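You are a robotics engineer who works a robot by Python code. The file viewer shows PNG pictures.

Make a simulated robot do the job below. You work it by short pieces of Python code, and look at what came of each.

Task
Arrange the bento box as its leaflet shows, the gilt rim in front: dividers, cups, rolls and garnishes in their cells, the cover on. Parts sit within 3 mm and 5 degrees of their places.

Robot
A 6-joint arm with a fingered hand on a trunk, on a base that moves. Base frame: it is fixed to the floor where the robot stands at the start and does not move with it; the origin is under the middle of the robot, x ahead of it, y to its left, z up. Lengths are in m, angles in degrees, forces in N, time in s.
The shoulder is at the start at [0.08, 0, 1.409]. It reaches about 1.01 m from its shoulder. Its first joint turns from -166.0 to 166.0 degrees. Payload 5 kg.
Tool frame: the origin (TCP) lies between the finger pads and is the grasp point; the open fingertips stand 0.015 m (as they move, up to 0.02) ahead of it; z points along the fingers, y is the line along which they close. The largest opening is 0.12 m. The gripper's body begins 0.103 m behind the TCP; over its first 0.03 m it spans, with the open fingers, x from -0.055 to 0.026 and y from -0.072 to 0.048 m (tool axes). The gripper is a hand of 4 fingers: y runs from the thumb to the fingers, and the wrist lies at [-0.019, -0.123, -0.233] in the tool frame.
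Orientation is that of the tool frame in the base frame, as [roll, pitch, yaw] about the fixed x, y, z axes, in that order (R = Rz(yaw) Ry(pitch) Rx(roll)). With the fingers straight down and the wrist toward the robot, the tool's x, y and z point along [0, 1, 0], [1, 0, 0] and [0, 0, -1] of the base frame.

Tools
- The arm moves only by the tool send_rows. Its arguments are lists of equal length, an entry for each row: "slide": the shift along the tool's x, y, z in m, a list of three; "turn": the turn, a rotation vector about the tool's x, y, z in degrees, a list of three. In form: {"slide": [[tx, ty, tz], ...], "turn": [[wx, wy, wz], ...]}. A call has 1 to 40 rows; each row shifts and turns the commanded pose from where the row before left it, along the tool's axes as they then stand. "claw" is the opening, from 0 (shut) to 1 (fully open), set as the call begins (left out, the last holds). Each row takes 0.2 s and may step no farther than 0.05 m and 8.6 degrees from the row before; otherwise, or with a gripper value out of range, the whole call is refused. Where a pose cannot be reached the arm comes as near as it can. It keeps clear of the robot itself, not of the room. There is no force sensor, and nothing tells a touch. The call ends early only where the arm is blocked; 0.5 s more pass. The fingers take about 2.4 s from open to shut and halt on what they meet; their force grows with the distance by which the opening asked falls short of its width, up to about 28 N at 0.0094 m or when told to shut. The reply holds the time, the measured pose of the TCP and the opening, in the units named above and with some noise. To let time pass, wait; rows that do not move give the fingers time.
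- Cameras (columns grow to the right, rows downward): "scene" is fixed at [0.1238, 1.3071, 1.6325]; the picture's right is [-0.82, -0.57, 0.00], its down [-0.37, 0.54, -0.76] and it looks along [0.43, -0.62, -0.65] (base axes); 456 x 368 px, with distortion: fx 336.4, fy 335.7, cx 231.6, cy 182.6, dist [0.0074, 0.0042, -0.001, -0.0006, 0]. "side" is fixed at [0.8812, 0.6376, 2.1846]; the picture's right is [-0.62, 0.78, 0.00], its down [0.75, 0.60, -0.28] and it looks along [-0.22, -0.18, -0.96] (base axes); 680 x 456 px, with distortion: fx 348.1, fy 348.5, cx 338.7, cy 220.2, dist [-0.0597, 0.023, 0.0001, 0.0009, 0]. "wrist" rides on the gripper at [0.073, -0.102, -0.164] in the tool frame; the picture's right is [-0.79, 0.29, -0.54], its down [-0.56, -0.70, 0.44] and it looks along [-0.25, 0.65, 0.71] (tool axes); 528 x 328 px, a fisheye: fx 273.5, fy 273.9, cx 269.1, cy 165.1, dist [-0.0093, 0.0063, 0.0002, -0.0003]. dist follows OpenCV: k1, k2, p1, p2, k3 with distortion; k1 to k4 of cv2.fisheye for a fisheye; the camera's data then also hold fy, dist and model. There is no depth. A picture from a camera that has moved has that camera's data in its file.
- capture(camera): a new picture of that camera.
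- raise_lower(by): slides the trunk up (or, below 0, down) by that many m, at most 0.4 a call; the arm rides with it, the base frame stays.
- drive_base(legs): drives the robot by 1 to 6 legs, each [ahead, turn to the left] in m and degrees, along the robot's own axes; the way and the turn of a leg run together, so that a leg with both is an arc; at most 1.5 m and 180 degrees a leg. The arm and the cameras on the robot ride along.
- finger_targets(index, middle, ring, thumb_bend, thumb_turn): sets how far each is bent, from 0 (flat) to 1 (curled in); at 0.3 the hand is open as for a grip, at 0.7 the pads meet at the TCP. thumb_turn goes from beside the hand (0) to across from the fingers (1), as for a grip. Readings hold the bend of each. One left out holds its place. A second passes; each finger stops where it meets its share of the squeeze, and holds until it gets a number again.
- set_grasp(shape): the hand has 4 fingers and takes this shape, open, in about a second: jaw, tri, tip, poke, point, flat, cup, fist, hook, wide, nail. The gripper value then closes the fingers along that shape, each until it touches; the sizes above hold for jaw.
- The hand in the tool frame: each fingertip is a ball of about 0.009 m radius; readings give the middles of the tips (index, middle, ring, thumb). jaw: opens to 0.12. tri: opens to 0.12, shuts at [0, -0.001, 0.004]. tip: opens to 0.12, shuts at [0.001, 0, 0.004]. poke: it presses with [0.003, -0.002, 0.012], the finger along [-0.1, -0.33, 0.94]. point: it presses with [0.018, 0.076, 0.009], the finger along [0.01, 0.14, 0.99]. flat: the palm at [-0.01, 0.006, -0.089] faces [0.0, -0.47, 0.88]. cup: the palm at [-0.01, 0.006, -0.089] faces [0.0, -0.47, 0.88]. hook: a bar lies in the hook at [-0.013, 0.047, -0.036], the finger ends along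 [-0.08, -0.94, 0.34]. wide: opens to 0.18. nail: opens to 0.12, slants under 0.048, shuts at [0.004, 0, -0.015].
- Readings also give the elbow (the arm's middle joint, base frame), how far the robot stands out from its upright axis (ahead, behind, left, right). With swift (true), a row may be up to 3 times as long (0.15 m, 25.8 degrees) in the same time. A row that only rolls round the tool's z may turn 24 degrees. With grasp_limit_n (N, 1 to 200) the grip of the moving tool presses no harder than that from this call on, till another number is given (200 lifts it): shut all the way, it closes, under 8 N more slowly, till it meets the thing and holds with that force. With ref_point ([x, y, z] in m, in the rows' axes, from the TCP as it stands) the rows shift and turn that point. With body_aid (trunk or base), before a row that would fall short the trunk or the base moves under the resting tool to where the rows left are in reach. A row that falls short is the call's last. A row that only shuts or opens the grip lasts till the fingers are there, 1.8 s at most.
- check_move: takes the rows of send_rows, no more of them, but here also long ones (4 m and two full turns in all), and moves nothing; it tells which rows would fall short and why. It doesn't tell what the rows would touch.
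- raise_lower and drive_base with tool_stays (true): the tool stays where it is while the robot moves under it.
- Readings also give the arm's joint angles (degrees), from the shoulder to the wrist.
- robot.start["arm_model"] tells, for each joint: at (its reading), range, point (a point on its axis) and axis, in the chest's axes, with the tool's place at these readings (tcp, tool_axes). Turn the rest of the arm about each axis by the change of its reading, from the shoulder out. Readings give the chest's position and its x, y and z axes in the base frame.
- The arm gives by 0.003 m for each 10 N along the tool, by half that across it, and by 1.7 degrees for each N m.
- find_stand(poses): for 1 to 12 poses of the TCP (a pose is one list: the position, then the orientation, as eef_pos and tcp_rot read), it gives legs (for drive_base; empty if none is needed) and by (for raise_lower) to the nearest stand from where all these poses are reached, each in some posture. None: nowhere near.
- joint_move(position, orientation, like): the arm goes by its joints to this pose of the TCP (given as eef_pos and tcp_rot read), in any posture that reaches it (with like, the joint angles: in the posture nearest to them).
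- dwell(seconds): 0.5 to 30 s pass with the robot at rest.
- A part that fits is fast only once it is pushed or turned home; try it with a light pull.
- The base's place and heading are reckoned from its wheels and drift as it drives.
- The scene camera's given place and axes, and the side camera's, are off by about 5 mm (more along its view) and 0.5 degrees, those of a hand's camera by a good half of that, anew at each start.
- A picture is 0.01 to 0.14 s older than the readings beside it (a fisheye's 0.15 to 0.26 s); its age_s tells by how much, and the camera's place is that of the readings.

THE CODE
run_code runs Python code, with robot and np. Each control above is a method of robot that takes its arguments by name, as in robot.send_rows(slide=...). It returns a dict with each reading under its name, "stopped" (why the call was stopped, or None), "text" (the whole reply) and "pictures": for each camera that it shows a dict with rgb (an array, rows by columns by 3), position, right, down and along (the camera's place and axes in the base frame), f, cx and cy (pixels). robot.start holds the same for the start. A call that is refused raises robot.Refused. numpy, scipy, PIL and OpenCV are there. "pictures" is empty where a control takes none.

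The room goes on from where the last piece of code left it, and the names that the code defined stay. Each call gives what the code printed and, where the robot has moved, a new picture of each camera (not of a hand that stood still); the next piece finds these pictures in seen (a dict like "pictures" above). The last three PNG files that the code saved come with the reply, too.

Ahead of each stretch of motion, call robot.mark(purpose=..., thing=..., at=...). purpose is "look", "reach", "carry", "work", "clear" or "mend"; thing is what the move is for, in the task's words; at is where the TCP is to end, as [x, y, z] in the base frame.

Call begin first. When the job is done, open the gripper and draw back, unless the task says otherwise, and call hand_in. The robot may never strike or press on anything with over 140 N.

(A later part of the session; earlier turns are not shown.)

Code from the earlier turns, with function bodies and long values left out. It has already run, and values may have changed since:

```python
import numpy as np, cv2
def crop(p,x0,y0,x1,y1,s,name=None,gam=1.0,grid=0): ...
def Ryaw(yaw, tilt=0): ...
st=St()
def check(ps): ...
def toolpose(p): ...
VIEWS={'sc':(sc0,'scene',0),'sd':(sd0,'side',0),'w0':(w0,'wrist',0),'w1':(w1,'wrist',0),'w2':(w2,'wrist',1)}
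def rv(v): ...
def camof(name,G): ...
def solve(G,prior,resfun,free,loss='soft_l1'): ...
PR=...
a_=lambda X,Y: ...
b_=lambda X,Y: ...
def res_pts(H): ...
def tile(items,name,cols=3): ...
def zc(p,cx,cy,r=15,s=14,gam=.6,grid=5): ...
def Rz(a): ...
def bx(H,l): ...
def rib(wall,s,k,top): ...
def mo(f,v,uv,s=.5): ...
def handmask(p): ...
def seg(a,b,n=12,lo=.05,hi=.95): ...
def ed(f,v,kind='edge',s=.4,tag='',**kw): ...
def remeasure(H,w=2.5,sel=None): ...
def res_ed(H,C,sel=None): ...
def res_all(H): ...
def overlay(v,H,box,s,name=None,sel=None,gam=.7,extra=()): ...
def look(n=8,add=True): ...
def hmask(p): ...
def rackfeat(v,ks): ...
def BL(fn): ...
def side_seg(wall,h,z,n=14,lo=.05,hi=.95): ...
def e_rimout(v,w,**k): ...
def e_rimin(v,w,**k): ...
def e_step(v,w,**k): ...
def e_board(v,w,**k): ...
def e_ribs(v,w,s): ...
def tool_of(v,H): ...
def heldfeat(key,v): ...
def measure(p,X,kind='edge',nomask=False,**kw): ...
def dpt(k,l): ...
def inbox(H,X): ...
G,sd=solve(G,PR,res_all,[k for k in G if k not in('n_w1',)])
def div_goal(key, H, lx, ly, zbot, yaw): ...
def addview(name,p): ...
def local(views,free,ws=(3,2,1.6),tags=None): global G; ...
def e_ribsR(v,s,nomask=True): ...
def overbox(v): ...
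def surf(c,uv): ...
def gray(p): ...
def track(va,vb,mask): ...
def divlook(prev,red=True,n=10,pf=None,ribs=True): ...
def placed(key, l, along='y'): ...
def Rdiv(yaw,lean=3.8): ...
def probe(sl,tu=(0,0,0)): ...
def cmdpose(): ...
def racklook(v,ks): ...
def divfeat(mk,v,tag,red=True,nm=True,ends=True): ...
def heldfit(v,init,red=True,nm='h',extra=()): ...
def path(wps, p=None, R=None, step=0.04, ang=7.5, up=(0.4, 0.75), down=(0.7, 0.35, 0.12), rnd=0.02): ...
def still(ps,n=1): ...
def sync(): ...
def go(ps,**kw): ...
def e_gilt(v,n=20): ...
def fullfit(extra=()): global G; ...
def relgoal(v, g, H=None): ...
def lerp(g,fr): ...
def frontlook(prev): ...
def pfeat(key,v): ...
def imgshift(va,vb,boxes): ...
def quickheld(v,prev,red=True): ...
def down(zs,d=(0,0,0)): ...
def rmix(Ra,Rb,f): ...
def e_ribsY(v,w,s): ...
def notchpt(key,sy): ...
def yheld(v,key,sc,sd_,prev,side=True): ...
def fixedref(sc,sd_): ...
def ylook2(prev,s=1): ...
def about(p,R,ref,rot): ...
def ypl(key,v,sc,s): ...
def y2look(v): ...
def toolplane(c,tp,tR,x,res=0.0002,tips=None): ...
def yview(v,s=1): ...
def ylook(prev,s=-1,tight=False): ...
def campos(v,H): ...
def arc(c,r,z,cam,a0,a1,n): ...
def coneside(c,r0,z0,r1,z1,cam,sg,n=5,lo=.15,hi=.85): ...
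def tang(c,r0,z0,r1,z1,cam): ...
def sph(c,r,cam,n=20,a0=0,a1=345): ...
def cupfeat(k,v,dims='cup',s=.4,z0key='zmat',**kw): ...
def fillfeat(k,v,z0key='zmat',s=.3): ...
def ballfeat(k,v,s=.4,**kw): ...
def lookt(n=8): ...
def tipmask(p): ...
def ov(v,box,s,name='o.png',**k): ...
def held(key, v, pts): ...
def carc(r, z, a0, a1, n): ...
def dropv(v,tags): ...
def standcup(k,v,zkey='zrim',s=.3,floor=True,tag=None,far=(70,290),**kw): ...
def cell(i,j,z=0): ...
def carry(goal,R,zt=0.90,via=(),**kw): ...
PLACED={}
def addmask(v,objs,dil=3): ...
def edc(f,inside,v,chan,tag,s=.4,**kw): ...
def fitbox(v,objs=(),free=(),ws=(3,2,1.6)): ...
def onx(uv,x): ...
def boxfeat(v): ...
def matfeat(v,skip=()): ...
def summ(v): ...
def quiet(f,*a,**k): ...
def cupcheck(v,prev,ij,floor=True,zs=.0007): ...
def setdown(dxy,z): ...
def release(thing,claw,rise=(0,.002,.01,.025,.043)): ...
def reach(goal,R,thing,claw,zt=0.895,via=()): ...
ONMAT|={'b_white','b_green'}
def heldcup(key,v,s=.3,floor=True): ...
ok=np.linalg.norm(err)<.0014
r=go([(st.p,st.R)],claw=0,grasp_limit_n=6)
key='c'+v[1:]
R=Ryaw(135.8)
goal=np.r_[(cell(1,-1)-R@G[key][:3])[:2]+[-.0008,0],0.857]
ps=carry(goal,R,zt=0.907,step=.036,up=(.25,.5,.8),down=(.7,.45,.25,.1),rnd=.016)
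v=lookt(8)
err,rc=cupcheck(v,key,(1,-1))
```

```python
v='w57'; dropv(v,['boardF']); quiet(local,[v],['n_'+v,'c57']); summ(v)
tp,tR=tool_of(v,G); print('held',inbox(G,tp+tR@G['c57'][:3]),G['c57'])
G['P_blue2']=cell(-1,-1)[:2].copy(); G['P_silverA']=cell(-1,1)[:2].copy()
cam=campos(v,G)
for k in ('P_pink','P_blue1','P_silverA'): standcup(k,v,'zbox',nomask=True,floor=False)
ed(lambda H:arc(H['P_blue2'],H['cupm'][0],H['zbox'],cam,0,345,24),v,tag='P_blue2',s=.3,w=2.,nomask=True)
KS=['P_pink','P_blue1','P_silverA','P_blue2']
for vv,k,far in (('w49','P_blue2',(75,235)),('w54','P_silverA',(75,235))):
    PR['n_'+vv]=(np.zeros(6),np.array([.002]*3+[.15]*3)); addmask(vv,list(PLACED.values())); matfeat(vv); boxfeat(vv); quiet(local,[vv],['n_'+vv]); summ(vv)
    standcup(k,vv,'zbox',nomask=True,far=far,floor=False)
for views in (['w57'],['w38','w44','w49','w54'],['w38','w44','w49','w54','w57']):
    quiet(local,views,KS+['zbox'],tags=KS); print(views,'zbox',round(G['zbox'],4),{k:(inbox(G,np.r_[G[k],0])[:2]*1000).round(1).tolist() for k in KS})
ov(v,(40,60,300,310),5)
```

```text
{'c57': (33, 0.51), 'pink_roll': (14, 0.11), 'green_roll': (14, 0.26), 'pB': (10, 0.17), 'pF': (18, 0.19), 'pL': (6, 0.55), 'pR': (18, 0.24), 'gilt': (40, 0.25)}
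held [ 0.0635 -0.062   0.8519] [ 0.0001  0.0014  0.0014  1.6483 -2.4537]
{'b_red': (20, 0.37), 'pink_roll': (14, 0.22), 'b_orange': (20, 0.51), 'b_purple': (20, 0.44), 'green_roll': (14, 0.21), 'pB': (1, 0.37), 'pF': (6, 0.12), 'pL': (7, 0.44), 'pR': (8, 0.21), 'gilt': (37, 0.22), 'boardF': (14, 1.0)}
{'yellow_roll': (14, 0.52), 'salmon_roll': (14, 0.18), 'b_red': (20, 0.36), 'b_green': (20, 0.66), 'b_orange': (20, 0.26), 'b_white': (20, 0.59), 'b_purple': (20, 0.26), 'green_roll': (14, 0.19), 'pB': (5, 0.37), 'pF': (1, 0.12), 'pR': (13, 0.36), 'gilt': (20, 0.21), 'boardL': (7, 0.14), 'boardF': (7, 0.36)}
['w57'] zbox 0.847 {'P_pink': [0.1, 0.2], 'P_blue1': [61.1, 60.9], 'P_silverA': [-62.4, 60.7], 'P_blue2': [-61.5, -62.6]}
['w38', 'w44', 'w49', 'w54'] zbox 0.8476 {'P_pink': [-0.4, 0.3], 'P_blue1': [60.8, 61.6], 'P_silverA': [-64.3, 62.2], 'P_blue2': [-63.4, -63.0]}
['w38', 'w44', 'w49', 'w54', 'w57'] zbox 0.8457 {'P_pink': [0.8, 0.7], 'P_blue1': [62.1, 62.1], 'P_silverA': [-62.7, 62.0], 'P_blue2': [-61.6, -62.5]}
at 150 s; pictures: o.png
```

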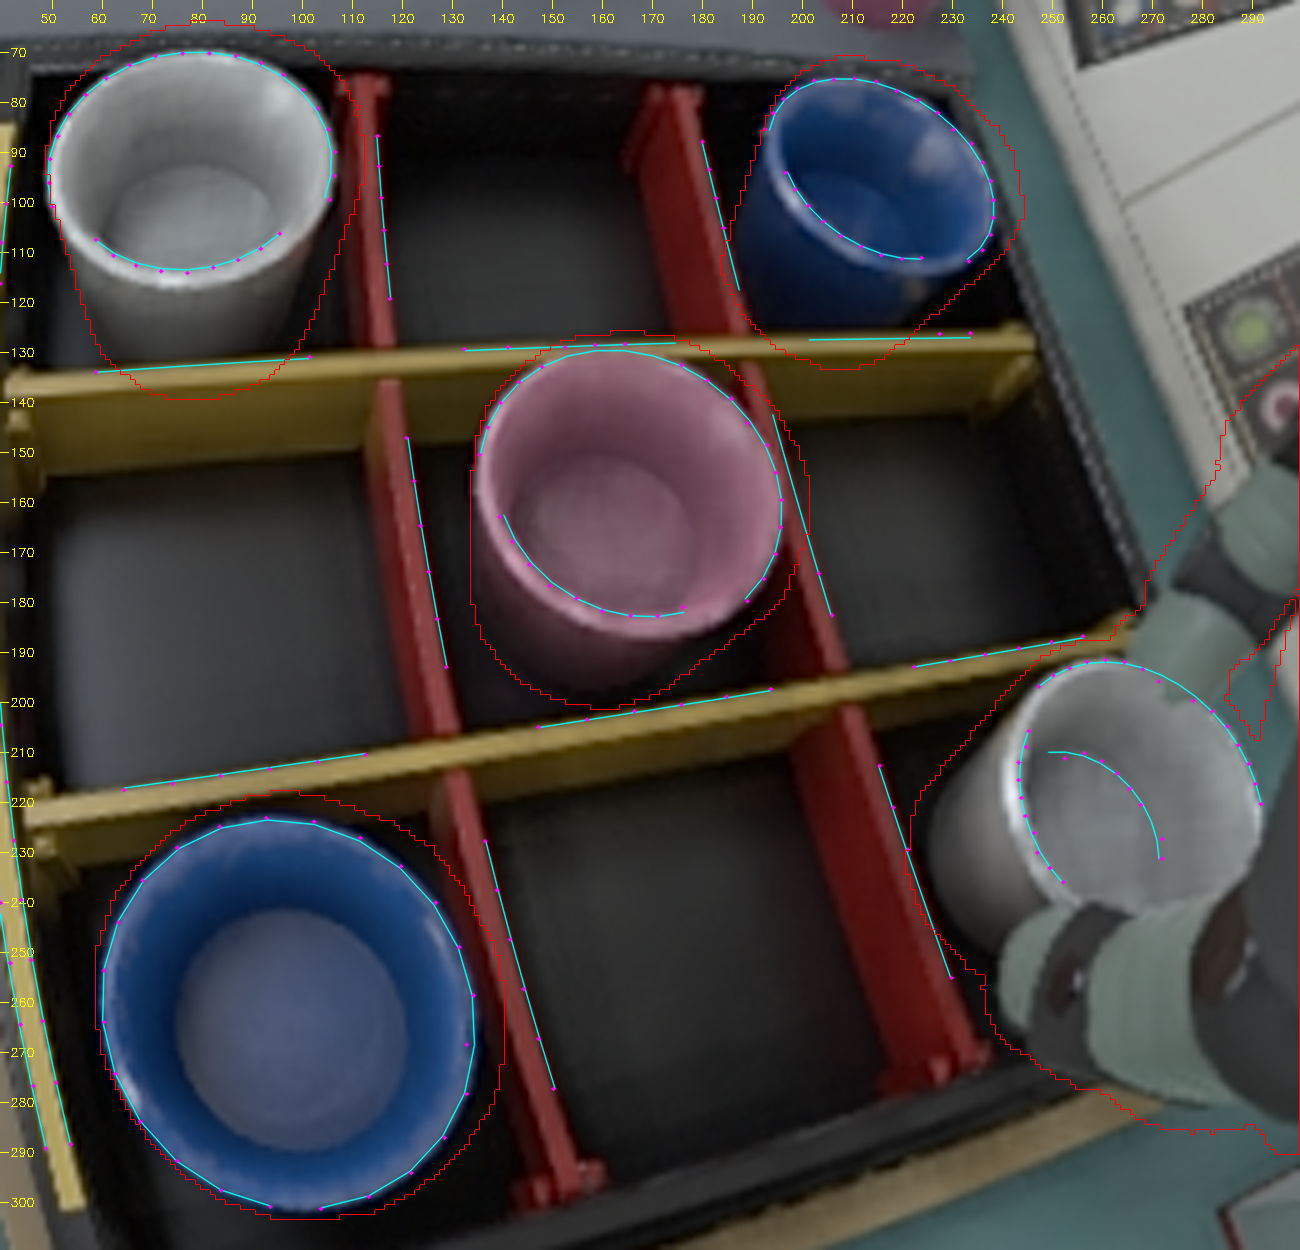

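```python
def boxfeat(v):
    cam=np.array(inbox(G,campos(v,G))).reshape(-1)
    for key,al,ch in (('pB','y',[1,-.4,-.4]),('pF','y',[1,-.4,-.4]),('pL','x',[.6,.6,-.9]),('pR','x',[.6,.6,-.9])):
        cu=(cam[0] if al=='y' else cam[1])-G[key][0]
        for a,b in ((-.86,-.45),(-.22,.22),(.45,.86)):
            sides=[-np.sign(cu)] if abs(cu)>.002 else [1,-1]
            for sg in sides:
                f=placed(key,seg([sg,a,1],[sg,b,1],6),al)
                edc(f,placed(key,seg([-sg,a,1],[-sg,b,1],6),al)(G),v,ch,key,mincon=8)
    e_gilt(v)
    hid=lambda c:c+(.0986-c)*(cam[2]-.8113)/(cam[2]-.8348)
    if hid(cam[1])<.109: e_board(v,'L')
setdown([-.001,-.0002],0.8497)
v=lookt(8); err,rc=cupcheck(v,'c57',(1,-1))
def heldroll(key,v,s=.25,rice=True):
    ed(held(key,v,lambda H:carc(H['rfill'],0,0,340,18)),v,tag=key,s=s,nomask=True,w=2.2,mincon=6)
    if rice: ed(held(key,v,lambda H:carc(H['roll'][1],0,-10,110,10)),v,tag=key,s=s*1.5,nomask=True,w=1.6)
def rolllook(name,rice=True):
    v=lookt(8); PR['n_'+v]=(np.zeros(6),np.array([.0015]*3+[.12]*3)); ONMAT.discard(name); matfeat(v); quiet(local,[v],['n_'+v]); summ(v)
    tp,tR=tool_of(v,G); h=(np.r_[G[name],.841]-tp)@tR; print(tp,h)
    key='c'+v[1:]; G[key]=np.r_[h,0,0]; PR[key]=(G[key].copy(),np.array([.004,.004,.0007,.3,.3])); heldroll(key,v,rice=rice)
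    local([v],[key],tags=[key]); ov(v,(200,160,330,290),6,'o1.png'); return key
if np.linalg.norm(err)<.0014:
    release('second silver cup',0.46)
    PLACED['silverB']=(cell(1,-1)[:2],.018,.809,.0235,.847)
    va=lookt(8); crop(VIEWS[va][0],30,70,330,328,3,'w1.png',gam=.7)
    R=Ryaw(135.8); goal=np.r_[G['green_roll']-(R@[.0005,.0005,0])[:2]+[0,-.0003],0.8435]
    reach(goal,R,'cucumber roll',0.46)
    key=rolllook('green_roll')
```

```text
stopped: None {'time': 151.0, 'eef_pos': [0.7315, 0.6914, 0.8498], 'tcp_rot': [-180.0, 0.1, 136.1], 'finger_gap': 0.0396, 'fingertips': [[0.001, 0.0291, 0.0047], [-0.012, -0.0031, -0.0691], [-0.0329, -0.0057, -0.0783], [-0.0004, -0.0303, 0.0041]], 'joint angles': [-69.8, 9.5, 0.0, 120.6, 7.6, -93.8, -9.9], 'chest position': [0.2699, 0.4239, 1.2873]}
  cmd [0.733  0.6924 0.8497] err mm [-1.5 -1.   0.1] deg [-0.07 -0.07  0.3 ]
w58 cam-derived tool [0.7309 0.6916 0.8458] minus cmd mm [-2.1 -0.8 -3.9] deg [-0.08 -0.    0.52]
{'c58': (33, 0.5), 'pink_roll': (14, 0.12), 'pB': (8, 0.19), 'pF': (18, 0.24), 'pL': (6, 0.44), 'pR': (18, 0.15), 'gilt': (2, 1.44)}
n [ 0.0022  0.0006  0.0018  0.038  -0.0443 -0.1321] 
tool [0.7331 0.6922 0.8475] cmd [0.733  0.6924 0.8497] in hand [ 0.0001  0.0015  0.0016  1.4188 -2.2358] 
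rim in box [ 0.0612 -0.0622  0.8459] err mm [-1.1311  0.0504]
stopped: None {'time': 153.5, 'eef_pos': [0.7315, 0.6942, 0.8936], 'tcp_rot': [-180.0, 0.1, 136.1], 'finger_gap': 0.056, 'fingertips': [[0.0, 0.0368, 0.0058], [-0.0122, -0.0036, -0.0562], [-0.0328, -0.0084, -0.0662], [0.0002, -0.0378, 0.0045]], 'joint angles': [-70.0, 13.7, 0.0, 124.1, 7.6, -101.3, -8.7], 'chest position': [0.2699, 0.4239, 1.2872]}
  cmd [0.733  0.6924 0.8927] err mm [-1.5  1.8  0.9] deg [-0.07 -0.07  0.3 ]
w59 cam-derived tool [0.7321 0.6927 0.8923] minus cmd mm [-0.9  0.3 -0.4] deg [-0.02 -0.04  0.45]
12
stopped: None {'time': 156.4, 'eef_pos': [0.6822, 0.9302, 0.8437], 'tcp_rot': [-180.0, 0.1, 136.1], 'finger_gap': 0.056, 'fingertips': [[0.0, 0.0368, 0.0058], [-0.0122, -0.0036, -0.0562], [-0.0328, -0.0084, -0.0662], [0.0002, -0.0378, 0.0045]], 'joint angles': [-95.0, 26.5, 0.0, 93.5, -7.6, -83.7, 10.8], 'chest position': [0.2699, 0.424, 1.2873]}
  cmd [0.6831 0.9287 0.8435] err mm [-0.9  1.5  0.2] deg [-0.07 -0.07  0.3 ]
w60 cam-derived tool [0.6821 0.9298 0.8414] minus cmd mm [-1.   1.1 -2.1] deg [-0.13 -0.05  0.42]
{'yellow_roll': (14, 0.36), 'salmon_roll': (14, 0.14), 'b_red': (10, 0.25), 'b_green': (20, 0.49), 'b_orange': (20, 0.41), 'b_white': (20, 0.47), 'b_purple': (20, 0.53)}
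[0.6824 0.9304 0.844 ] [-0.0009  0.      0.003 ]
resid [('c60', 18, -0.1), ('c60', 10, 0.11)]
c60 [-0.001   0.0004  0.0028 -0.1903  0.0057] sd [0.0002 0.0003 0.0005 0.2838 0.284 ]
at 156 s; pictures: scene, wrist, side, w1.png, o1.png
```

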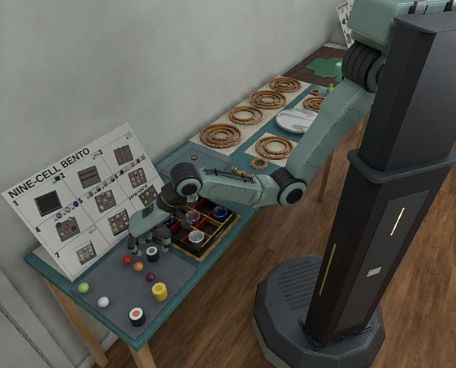

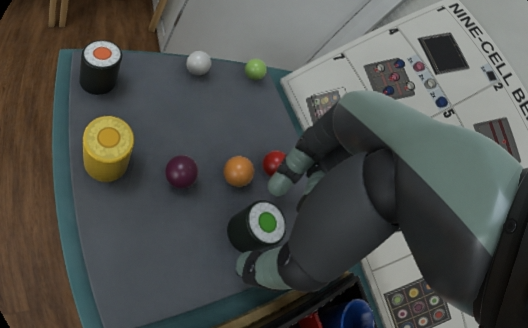

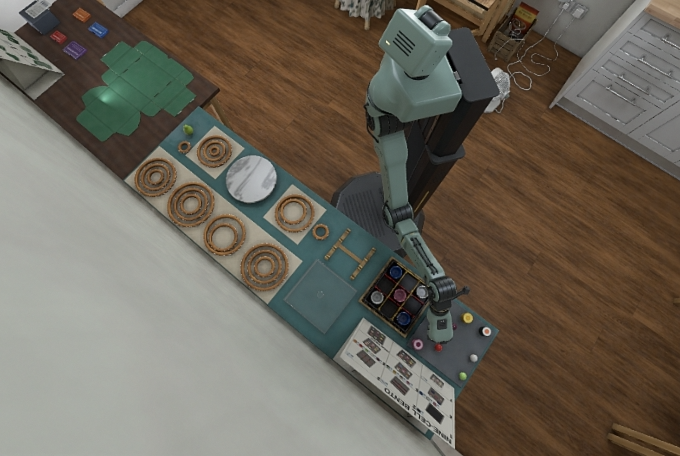

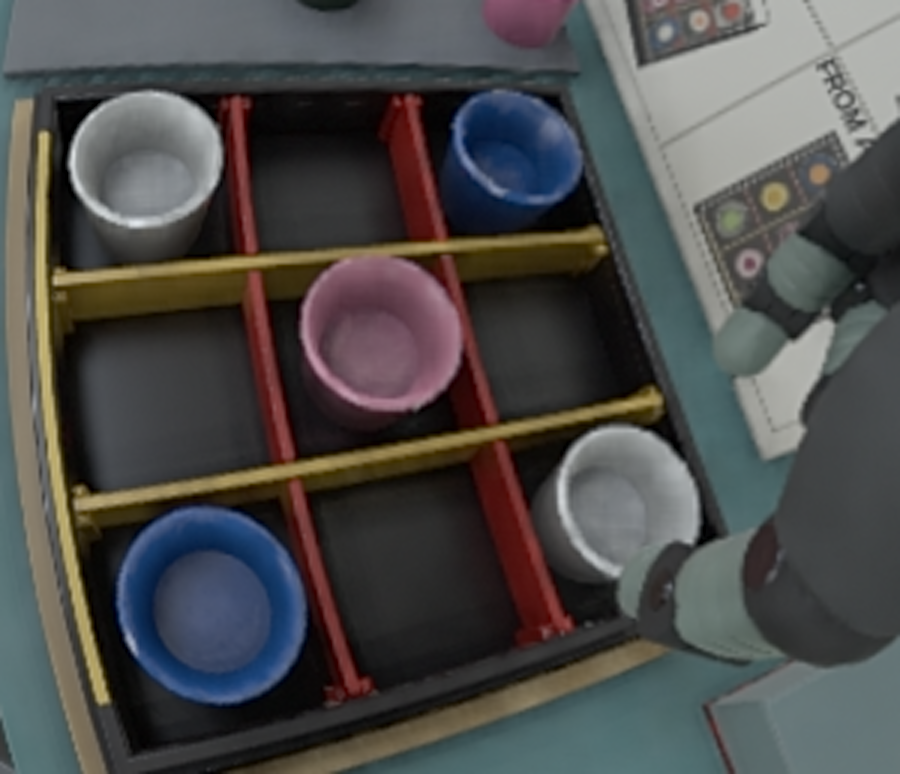

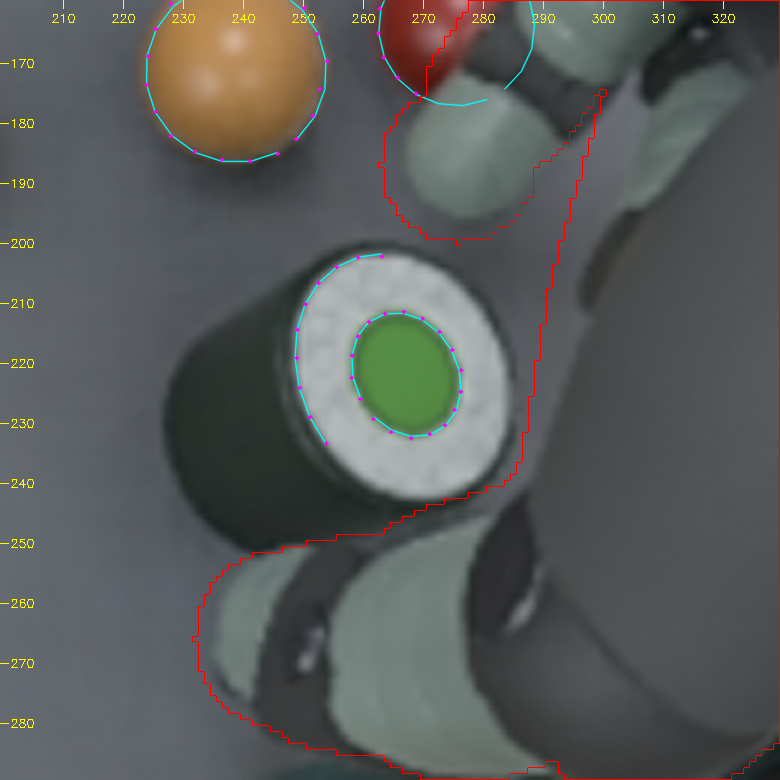

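```python
def rollgrip(prev,dz,name):
    r=go([(st.p,st.R)],claw=0,grasp_limit_n=6)
    v=lookt(8); PR['n_'+v]=(np.zeros(6),np.array([.0015]*3+[.12]*3)); matfeat(v); quiet(local,[v],['n_'+v]); summ(v)
    tp,tR=tool_of(v,G); h=(np.r_[G[name],.841]-tp)@tR; print(tp,h); h[1]=.0005
    key='c'+v[1:]; G[key]=np.r_[h,0,0]; PR[key]=(G[key].copy(),np.array([.004,.004,.0005,.5,.5])); heldroll(key,v)
    local([v],[key],tags=[key]); ov(v,(200,160,330,290),6,'o1.png')
    assert 0.030<r['finger_gap']<0.039
    return key
def rollcheck(v,prev,ij,zs=.0004,rice=True):
    key='c'+v[1:]; G[key]=G[prev].copy(); PR[key]=(G[key].copy(),np.array([.003,.003,zs,1.,1.])); heldroll(key,v,rice=rice)
    PR['n_'+v]=(np.zeros(6),np.array([.0015]*3+[.12]*3)); G['n_'+v]=np.array([.0013,.0003,.0006,0,0,0])
    tp,tR=tool_of(v,G); rc=tp+tR@G[key][:3]
    addmask(v,list(PLACED.values())+[(rc[:2],.019,rc[2]-.035,.019,rc[2])]); matfeat(v); boxfeat(v)
    quiet(local,[v],['n_'+v,key],ws=(3,2.5,2,1.6)); summ(v)
    tp,tR=tool_of(v,G); rc=tp+tR@G[key][:3]; b=inbox(G,rc)
    err=(b[:2]-np.array(ij)*0.0623); print('n',G['n_'+v],'\ntool',tp,'cmd',st.p,'in hand',G[key],'\ntop in box',b,'err mm',err*1000); return err,rc,key
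go([(st.p+[.0008,-.0006,-.0022],st.R)])
key=rollgrip(key,0,'green_roll')
R=Ryaw(135.8); goal=np.r_[(cell(1,0)-R@G[key][:3])[:2]+[-.0008,0],0.854]
robot.mark(purpose='carry',thing='cucumber roll',at=[float(goal[0]),float(goal[1]),0.845])
ps=carry(goal,R,zt=0.905,step=.032,up=(.25,.5,.8),down=(.7,.45,.25,.1),rnd=.014)
print(len(ps)); print(np.array([p for p,_ in ps])[[0,1,2,3,-6,-5,-4,-3,-2,-1]])
go(still(ps))
v=lookt(8); err,rc,key=rollcheck(v,key,(1,0)); ov(v,(20,100,380,328),4)
```

```text
stopped: None {'time': 156.9, 'eef_pos': [0.6824, 0.9267, 0.8409], 'tcp_rot': [-179.9, 0.1, 136.1], 'finger_gap': 0.056, 'fingertips': [[0.0, 0.0368, 0.0058], [-0.0122, -0.0036, -0.0562], [-0.0328, -0.0084, -0.0662], [0.0002, -0.0378, 0.0045]], 'joint angles': [-94.9, 26.1, 0.0, 93.6, -7.5, -83.5, 10.6], 'chest position': [0.2699, 0.4239, 1.2873]}
  cmd [0.6839 0.9281 0.8413] err mm [-1.5 -1.4 -0.4] deg [-0.14 -0.    0.3 ]
stopped: None {'time': 158.4, 'eef_pos': [0.6826, 0.927, 0.8406], 'tcp_rot': [-179.9, 0.1, 136.1], 'finger_gap': 0.0319, 'fingertips': [[0.0018, 0.0238, 0.0047], [-0.0117, -0.0037, -0.058], [-0.0331, -0.0082, -0.0681], [-0.0006, -0.028, 0.0026]], 'joint angles': [-94.9, 26.1, 0.0, 93.5, -7.5, -83.4, 10.7], 'chest position': [0.27, 0.424, 1.2872]}
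  cmd [0.6839 0.9281 0.8413] err mm [-1.3 -1.1 -0.7] deg [-0.14 -0.    0.3 ]
w61 cam-derived tool [0.6833 0.9274 0.8404] minus cmd mm [-0.7 -0.7 -0.9] deg [-0.1  -0.1   0.41]
{'yellow_roll': (14, 0.34), 'salmon_roll': (14, 0.14), 'b_red': (10, 0.18), 'b_green': (20, 0.5), 'b_orange': (20, 0.31), 'b_white': (20, 0.54), 'b_purple': (19, 0.74)}
[0.6829 0.9283 0.8414] [0.0009 0.0012 0.0004]
resid [('c61', 18, -0.1), ('c61', 10, 0.06)]
c61 [ 0.0007 -0.0003  0.0002 -0.5108  0.0097] sd [0.0002 0.0003 0.0004 0.4305 0.4326]
14
[[0.6839 0.9281 0.8486]
 [0.6839 0.9281 0.8633]
 [0.6839 0.9281 0.8868]
 [0.6872 0.9171 0.9046]
 [0.7283 0.7767 0.905 ]
 [0.7342 0.7566 0.8967]
 [0.7345 0.7553 0.8775]
 [0.7345 0.7553 0.8643]
 [0.7345 0.7553 0.8569]
 [0.7345 0.7553 0.854 ]]
stopped: None {'time': 161.9, 'eef_pos': [0.7319, 0.7551, 0.8534], 'tcp_rot': [-180.0, 0.1, 136.1], 'finger_gap': 0.0323, 'fingertips': [[0.0018, 0.0238, 0.0047], [-0.0106, -0.0032, -0.0698], [-0.0327, -0.0051, -0.0782], [-0.0007, -0.0276, 0.0025]], 'joint angles': [-76.9, 14.6, 0.0, 114.4, 3.3, -92.1, -4.5], 'chest position': [0.2698, 0.4238, 1.2873]}
  cmd [0.7345 0.7553 0.854 ] err mm [-2.6 -0.2 -0.6] deg [-0.07 -0.07  0.3 ]
w62 cam-derived tool [0.7321 0.7545 0.8535] minus cmd mm [-2.4 -0.8 -0.5] deg [-0.13 -0.12  0.43]
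{'c62': (28, 0.15), 'b_red': (20, 0.24), 'pink_roll': (14, 0.21), 'b_orange': (20, 0.41), 'b_purple': (20, 0.26), 'pB': (9, 0.13), 'pF': (13, 0.2), 'pL': (18, 0.39), 'pR': (13, 0.16), 'gilt': (28, 0.28)}
n [ 0.0026  0.0008 -0.0016  0.1957 -0.018   0.1352] 
tool [0.7347 0.7553 0.852 ] cmd [0.7345 0.7553 0.854 ] in hand [ 0.0006  0.      0.0002 -0.8872  0.6368] 
top in box [0.0622 0.0001 0.8518] err mm [-0.1428  0.1329]
at 162 s; pictures: scene, wrist, side, o1.png, o.png
```

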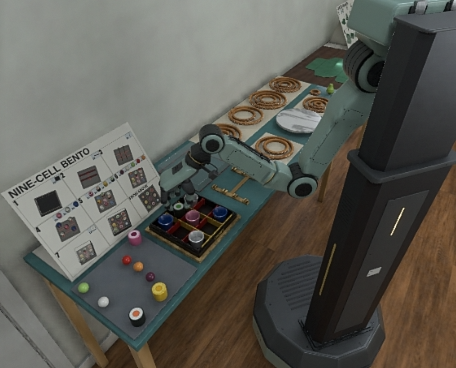

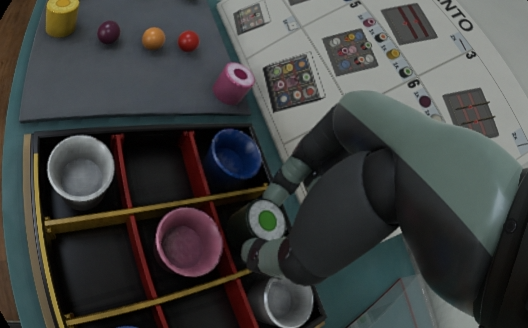

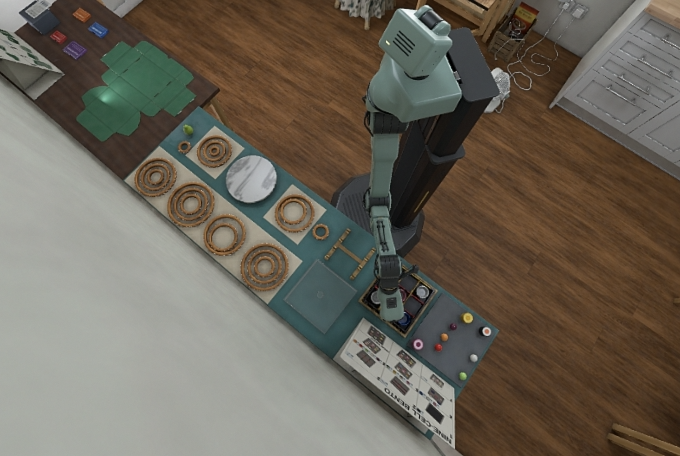

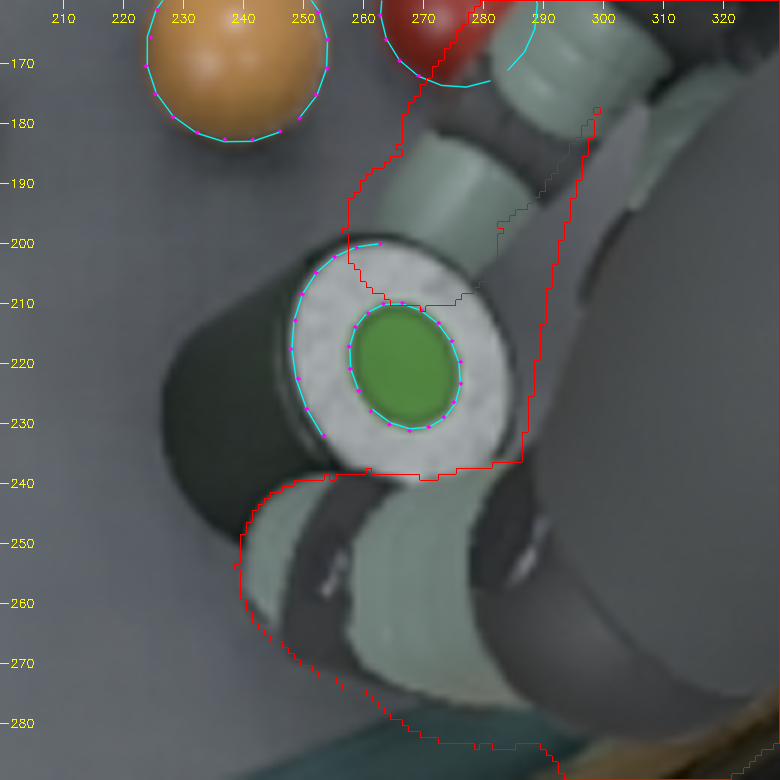

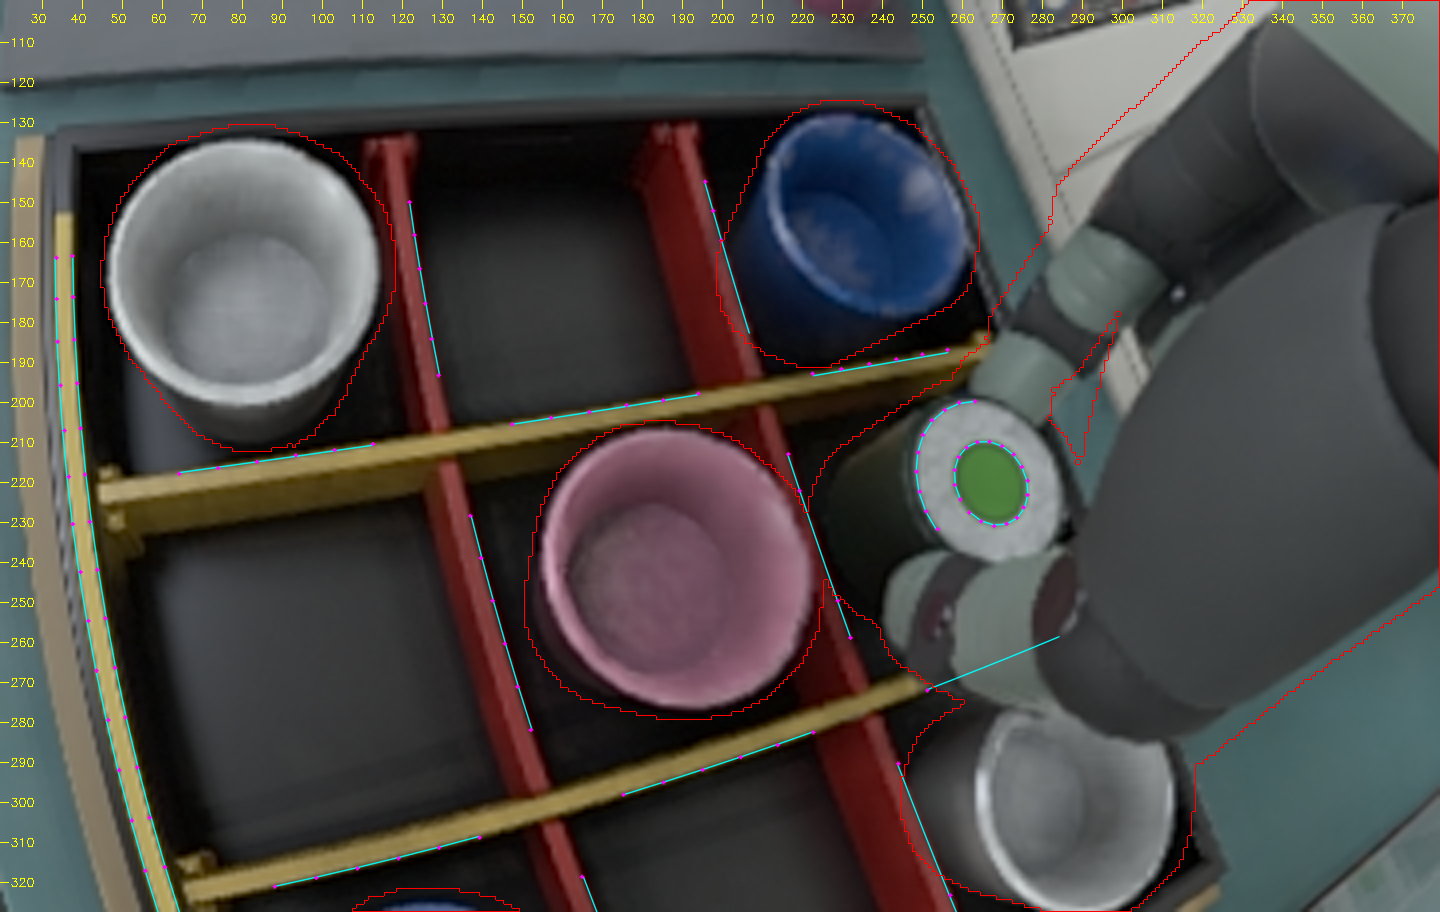

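```python
setdown([0.0002,0],0.8453)
v=lookt(8); err,rc,key=rollcheck(v,key,(1,0))
if np.linalg.norm(err)<.0015:
    release('cucumber roll',0.35)
    PLACED['green_roll']=(cell(1,0)[:2],.0185,.809,.0185,.845)
    va=lookt(8); crop(VIEWS[va][0],30,100,330,328,3,'w1.png',gam=.7)
    R=Ryaw(135.8); goal=np.r_[G['pink_roll']-(R@[.0005,.0005,0])[:2]+[0,-.0003],0.8415]
    reach(goal,R,'pink roll',0.45)
    key=rolllook('pink_roll')
```

```text
stopped: None {'time': 163.1, 'eef_pos': [0.7323, 0.7543, 0.8456], 'tcp_rot': [-179.9, 0.1, 136.1], 'finger_gap': 0.0323, 'fingertips': [[0.0018, 0.0238, 0.0047], [-0.0106, -0.0032, -0.0698], [-0.0327, -0.0051, -0.0782], [-0.0007, -0.0276, 0.0025]], 'joint angles': [-76.7, 14.0, 0.0, 113.5, 3.4, -90.7, -4.7], 'chest position': [0.27, 0.424, 1.2873]}
  cmd [0.7347 0.7553 0.8453] err mm [-2.4 -1.   0.3] deg [-0.14 -0.    0.3 ]
w63 cam-derived tool [0.7334 0.7548 0.843 ] minus cmd mm [-1.4 -0.5 -2.3] deg [-0.13 -0.07  0.47]
{'c63': (28, 0.15), 'b_red': (20, 0.31), 'pink_roll': (14, 0.17), 'b_orange': (20, 0.49), 'b_purple': (20, 0.25), 'pB': (7, 0.12), 'pF': (13, 0.19), 'pL': (18, 0.33), 'pR': (12, 0.15), 'gilt': (28, 0.28)}
n [ 0.0019  0.0003 -0.0002  0.1855 -0.0518  0.0886] 
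tool [0.7353 0.7551 0.8429] cmd [0.7347 0.7553 0.8453] in hand [ 0.0006  0.      0.0001 -1.1445  0.9417] 
top in box [ 0.0627 -0.0001  0.8427] err mm [ 0.4452 -0.092 ]
stopped: None {'time': 165.4, 'eef_pos': [0.7346, 0.7548, 0.8873], 'tcp_rot': [-180.0, 0.1, 136.1], 'finger_gap': 0.0412, 'fingertips': [[-0.0004, 0.0309, 0.0056], [-0.0108, -0.0054, -0.0556], [-0.0331, -0.0095, -0.0659], [0.0008, -0.0306, 0.0034]], 'joint angles': [-76.6, 17.5, 0.0, 116.6, 3.5, -97.2, -4.4], 'chest position': [0.2699, 0.4239, 1.2872]}
  cmd [0.7347 0.7553 0.8883] err mm [-0.1 -0.5 -1. ] deg [-0.07 -0.07  0.3 ]
w64 cam-derived tool [0.7358 0.7552 0.8852] minus cmd mm [ 1.1 -0.2 -3.1] deg [-0.04 -0.04  0.39]
10
stopped: None {'time': 167.8, 'eef_pos': [0.7727, 0.914, 0.8409], 'tcp_rot': [-179.9, 0.1, 136.1], 'finger_gap': 0.0517, 'fingertips': [[0.0004, 0.0362, 0.0044], [-0.0101, -0.0042, -0.0559], [-0.0331, -0.0095, -0.0659], [0.0003, -0.0368, 0.0038]], 'joint angles': [-86.4, 31.8, 0.0, 83.7, -2.4, -78.7, 3.4], 'chest position': [0.2699, 0.4239, 1.2873]}
  cmd [0.7737 0.9147 0.8415] err mm [-1.  -0.7 -0.6] deg [-0.14 -0.    0.3 ]
w65 cam-derived tool [0.773  0.9142 0.8399] minus cmd mm [-0.7 -0.4 -1.6] deg [-0.14  0.01  0.37]
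{'b_red': (20, 0.32), 'b_green': (20, 0.77), 'b_orange': (20, 0.42), 'b_white': (20, 0.62), 'b_purple': (20, 0.56)}
[0.7751 0.9162 0.8389] [ 0.0006 -0.0013 -0.0021]
resid [('c65', 18, 0.03), ('c65', 10, 0.13)]
c65 [ 0.001  -0.0006 -0.0012  0.0635  0.1478] sd [0.0002 0.0003 0.0005 0.2826 0.284 ]
at 168 s; pictures: scene, wrist, side, w1.png, o1.png
```

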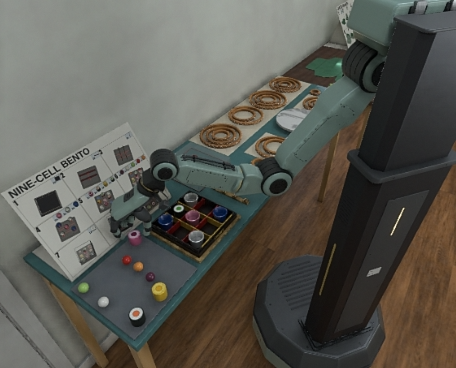

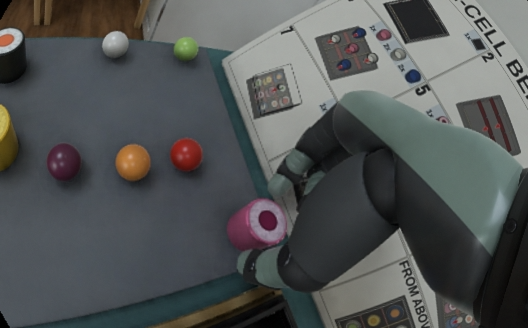

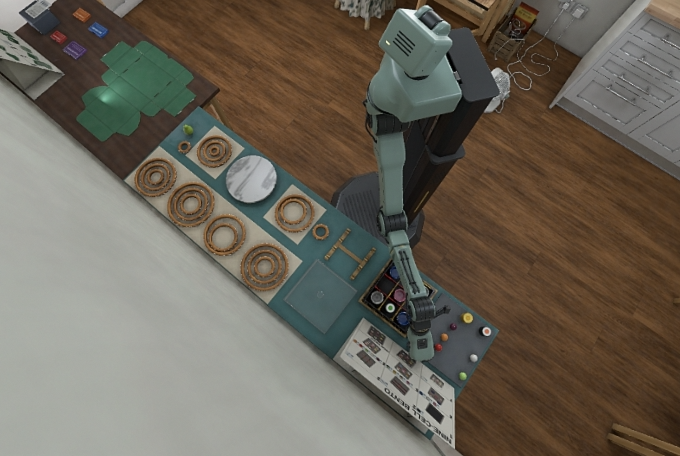

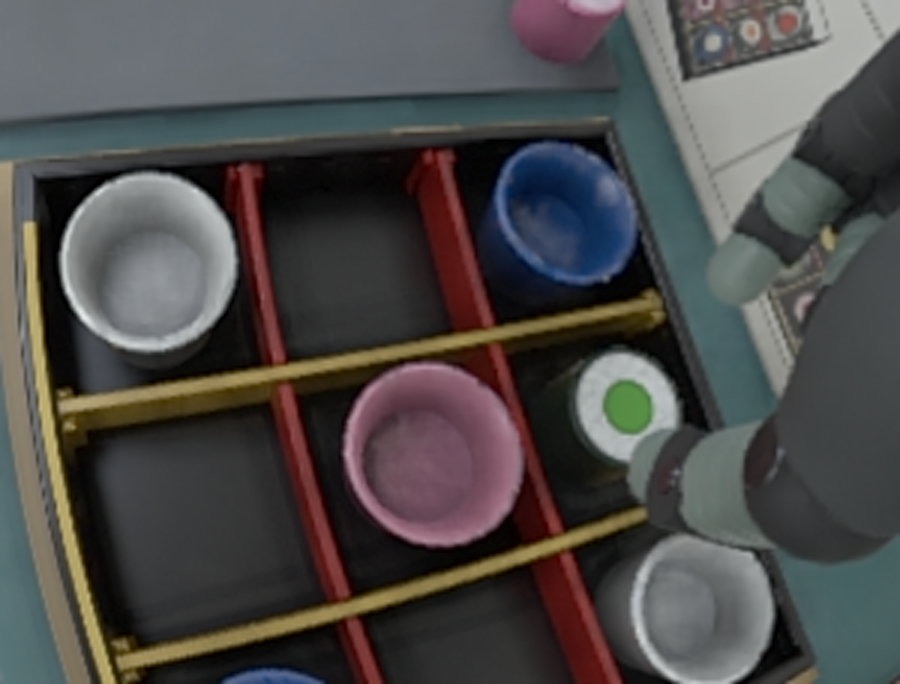

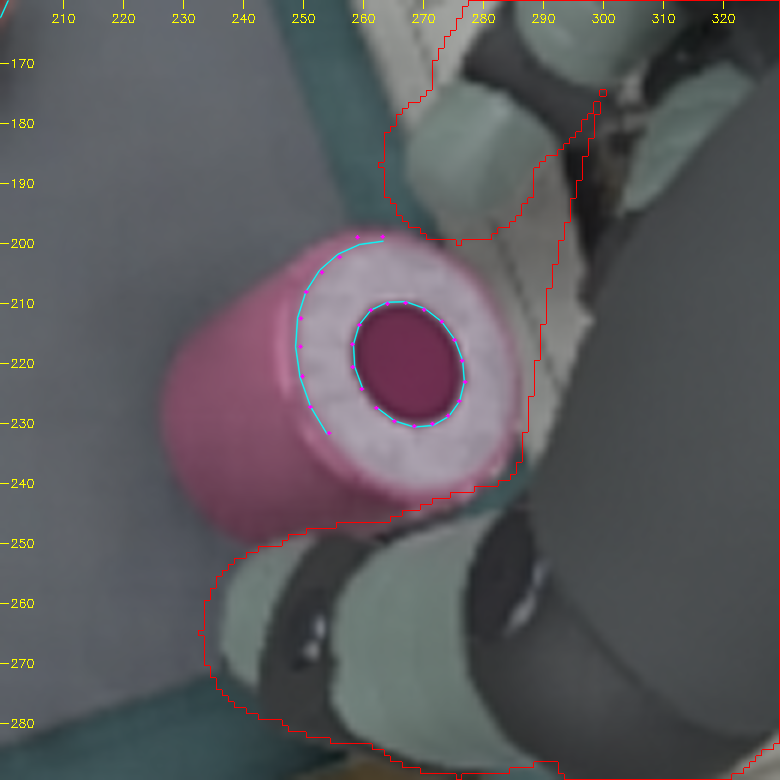

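```python
def rollgrip(prev,rice=True):
    r=go([(st.p,st.R)],claw=0,grasp_limit_n=6)
    v=lookt(8); key='c'+v[1:]; G[key]=G[prev].copy(); G[key][1]=0; PR[key]=(G[key].copy(),np.array([.004,.004,.0005,.5,.5])); heldroll(key,v,rice=rice)
    local([v],[key],tags=[key]); ov(v,(200,160,330,290),6,'o1.png')
    assert 0.030<r['finger_gap']<0.039
    return key
def rollcarry(key,ij,thing,bias=(-.0008,0),rice=True,yaw=135.8):
    R=Ryaw(yaw); goal=np.r_[(cell(*ij)-R@G[key][:3])[:2]+bias,0.853]
    robot.mark(purpose='carry',thing=thing,at=[float(goal[0]),float(goal[1]),0.844])
    ps=carry(goal,R,zt=0.905,step=.035,up=(.25,.5,.8),down=(.7,.45,.25,.1),rnd=.014)
    print(len(ps)); print(np.array([p for p,_ in ps])[[0,1,2,3,-6,-5,-4,-3,-2,-1]])
    go(still(ps))
    v=lookt(8); err,rc,key=rollcheck(v,key,ij,rice=rice); ov(v,(20,70,380,328),4); return err,rc,key
key=rollgrip(key)
err,rc,key=rollcarry(key,(-1,0),'pink roll',bias=(0,0))
```

```text
stopped: None {'time': 169.1, 'eef_pos': [0.7727, 0.9143, 0.8413], 'tcp_rot': [-180.0, 0.1, 136.1], 'finger_gap': 0.0332, 'fingertips': [[0.0012, 0.0241, 0.0055], [-0.0113, -0.0053, -0.0581], [-0.0336, -0.0072, -0.0674], [-0.0001, -0.0288, 0.0036]], 'joint angles': [-86.4, 31.9, 0.0, 83.7, -2.4, -78.7, 3.4], 'chest position': [0.2699, 0.424, 1.2873]}
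  cmd [0.7737 0.9147 0.8415] err mm [-1.  -0.4 -0.2] deg [-0.07 -0.07  0.3 ]
w66 cam-derived tool [0.7729 0.9146 0.8403] minus cmd mm [-0.8 -0.1 -1.2] deg [-0.13 -0.    0.38]
resid [('c66', 18, -0.02), ('c66', 10, 0.36)]
c66 [ 0.0008 -0.0015 -0.0005  0.2708  0.0291] sd [0.0002 0.0003 0.0004 0.4271 0.434 ]
14
[[0.7737 0.9147 0.8501]
 [0.7737 0.9147 0.8672]
 [0.7733 0.9143 0.894 ]
 [0.7568 0.898  0.905 ]
 [0.6351 0.7779 0.905 ]
 [0.6138 0.7569 0.9006]
 [0.6112 0.7543 0.8804]
 [0.6112 0.7543 0.865 ]
 [0.6112 0.7543 0.8564]
 [0.6112 0.7543 0.853 ]]
stopped: None {'time': 172.4, 'eef_pos': [0.6116, 0.7527, 0.8534], 'tcp_rot': [-179.9, 0.1, 136.1], 'finger_gap': 0.0313, 'fingertips': [[0.0012, 0.0241, 0.0055], [-0.0109, -0.0032, -0.0691], [-0.033, -0.0065, -0.0781], [0.0006, -0.0283, 0.0027]], 'joint angles': [-89.7, 4.2, 0.0, 128.5, -4.4, -96.0, 5.2], 'chest position': [0.2699, 0.4239, 1.2873]}
  cmd [0.6112 0.7543 0.853 ] err mm [ 0.4 -1.6  0.4] deg [-0.14 -0.    0.3 ]
w67 cam-derived tool [0.612  0.753  0.8517] minus cmd mm [ 0.8 -1.3 -1.3] deg [-0.16 -0.    0.44]
{'c67': (28, 0.33), 'b_red': (20, 0.24), 'b_orange': (20, 0.41), 'b_purple': (20, 0.21), 'pF': (2, 0.06), 'pL': (6, 0.13), 'pR': (1, 1.19), 'gilt': (33, 0.22)}
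n [ 0.0011  0.0003  0.001   0.0526 -0.1239  0.092 ] 
tool [0.6131 0.7533 0.8527] cmd [0.6112 0.7543 0.853 ] in hand [ 0.0003 -0.0014 -0.0004  0.1719  0.5606] 
top in box [-0.0602 -0.0014  0.8531] err mm [ 2.078  -1.3588]
at 172 s; pictures: scene, wrist, side, o1.png, o.png
```

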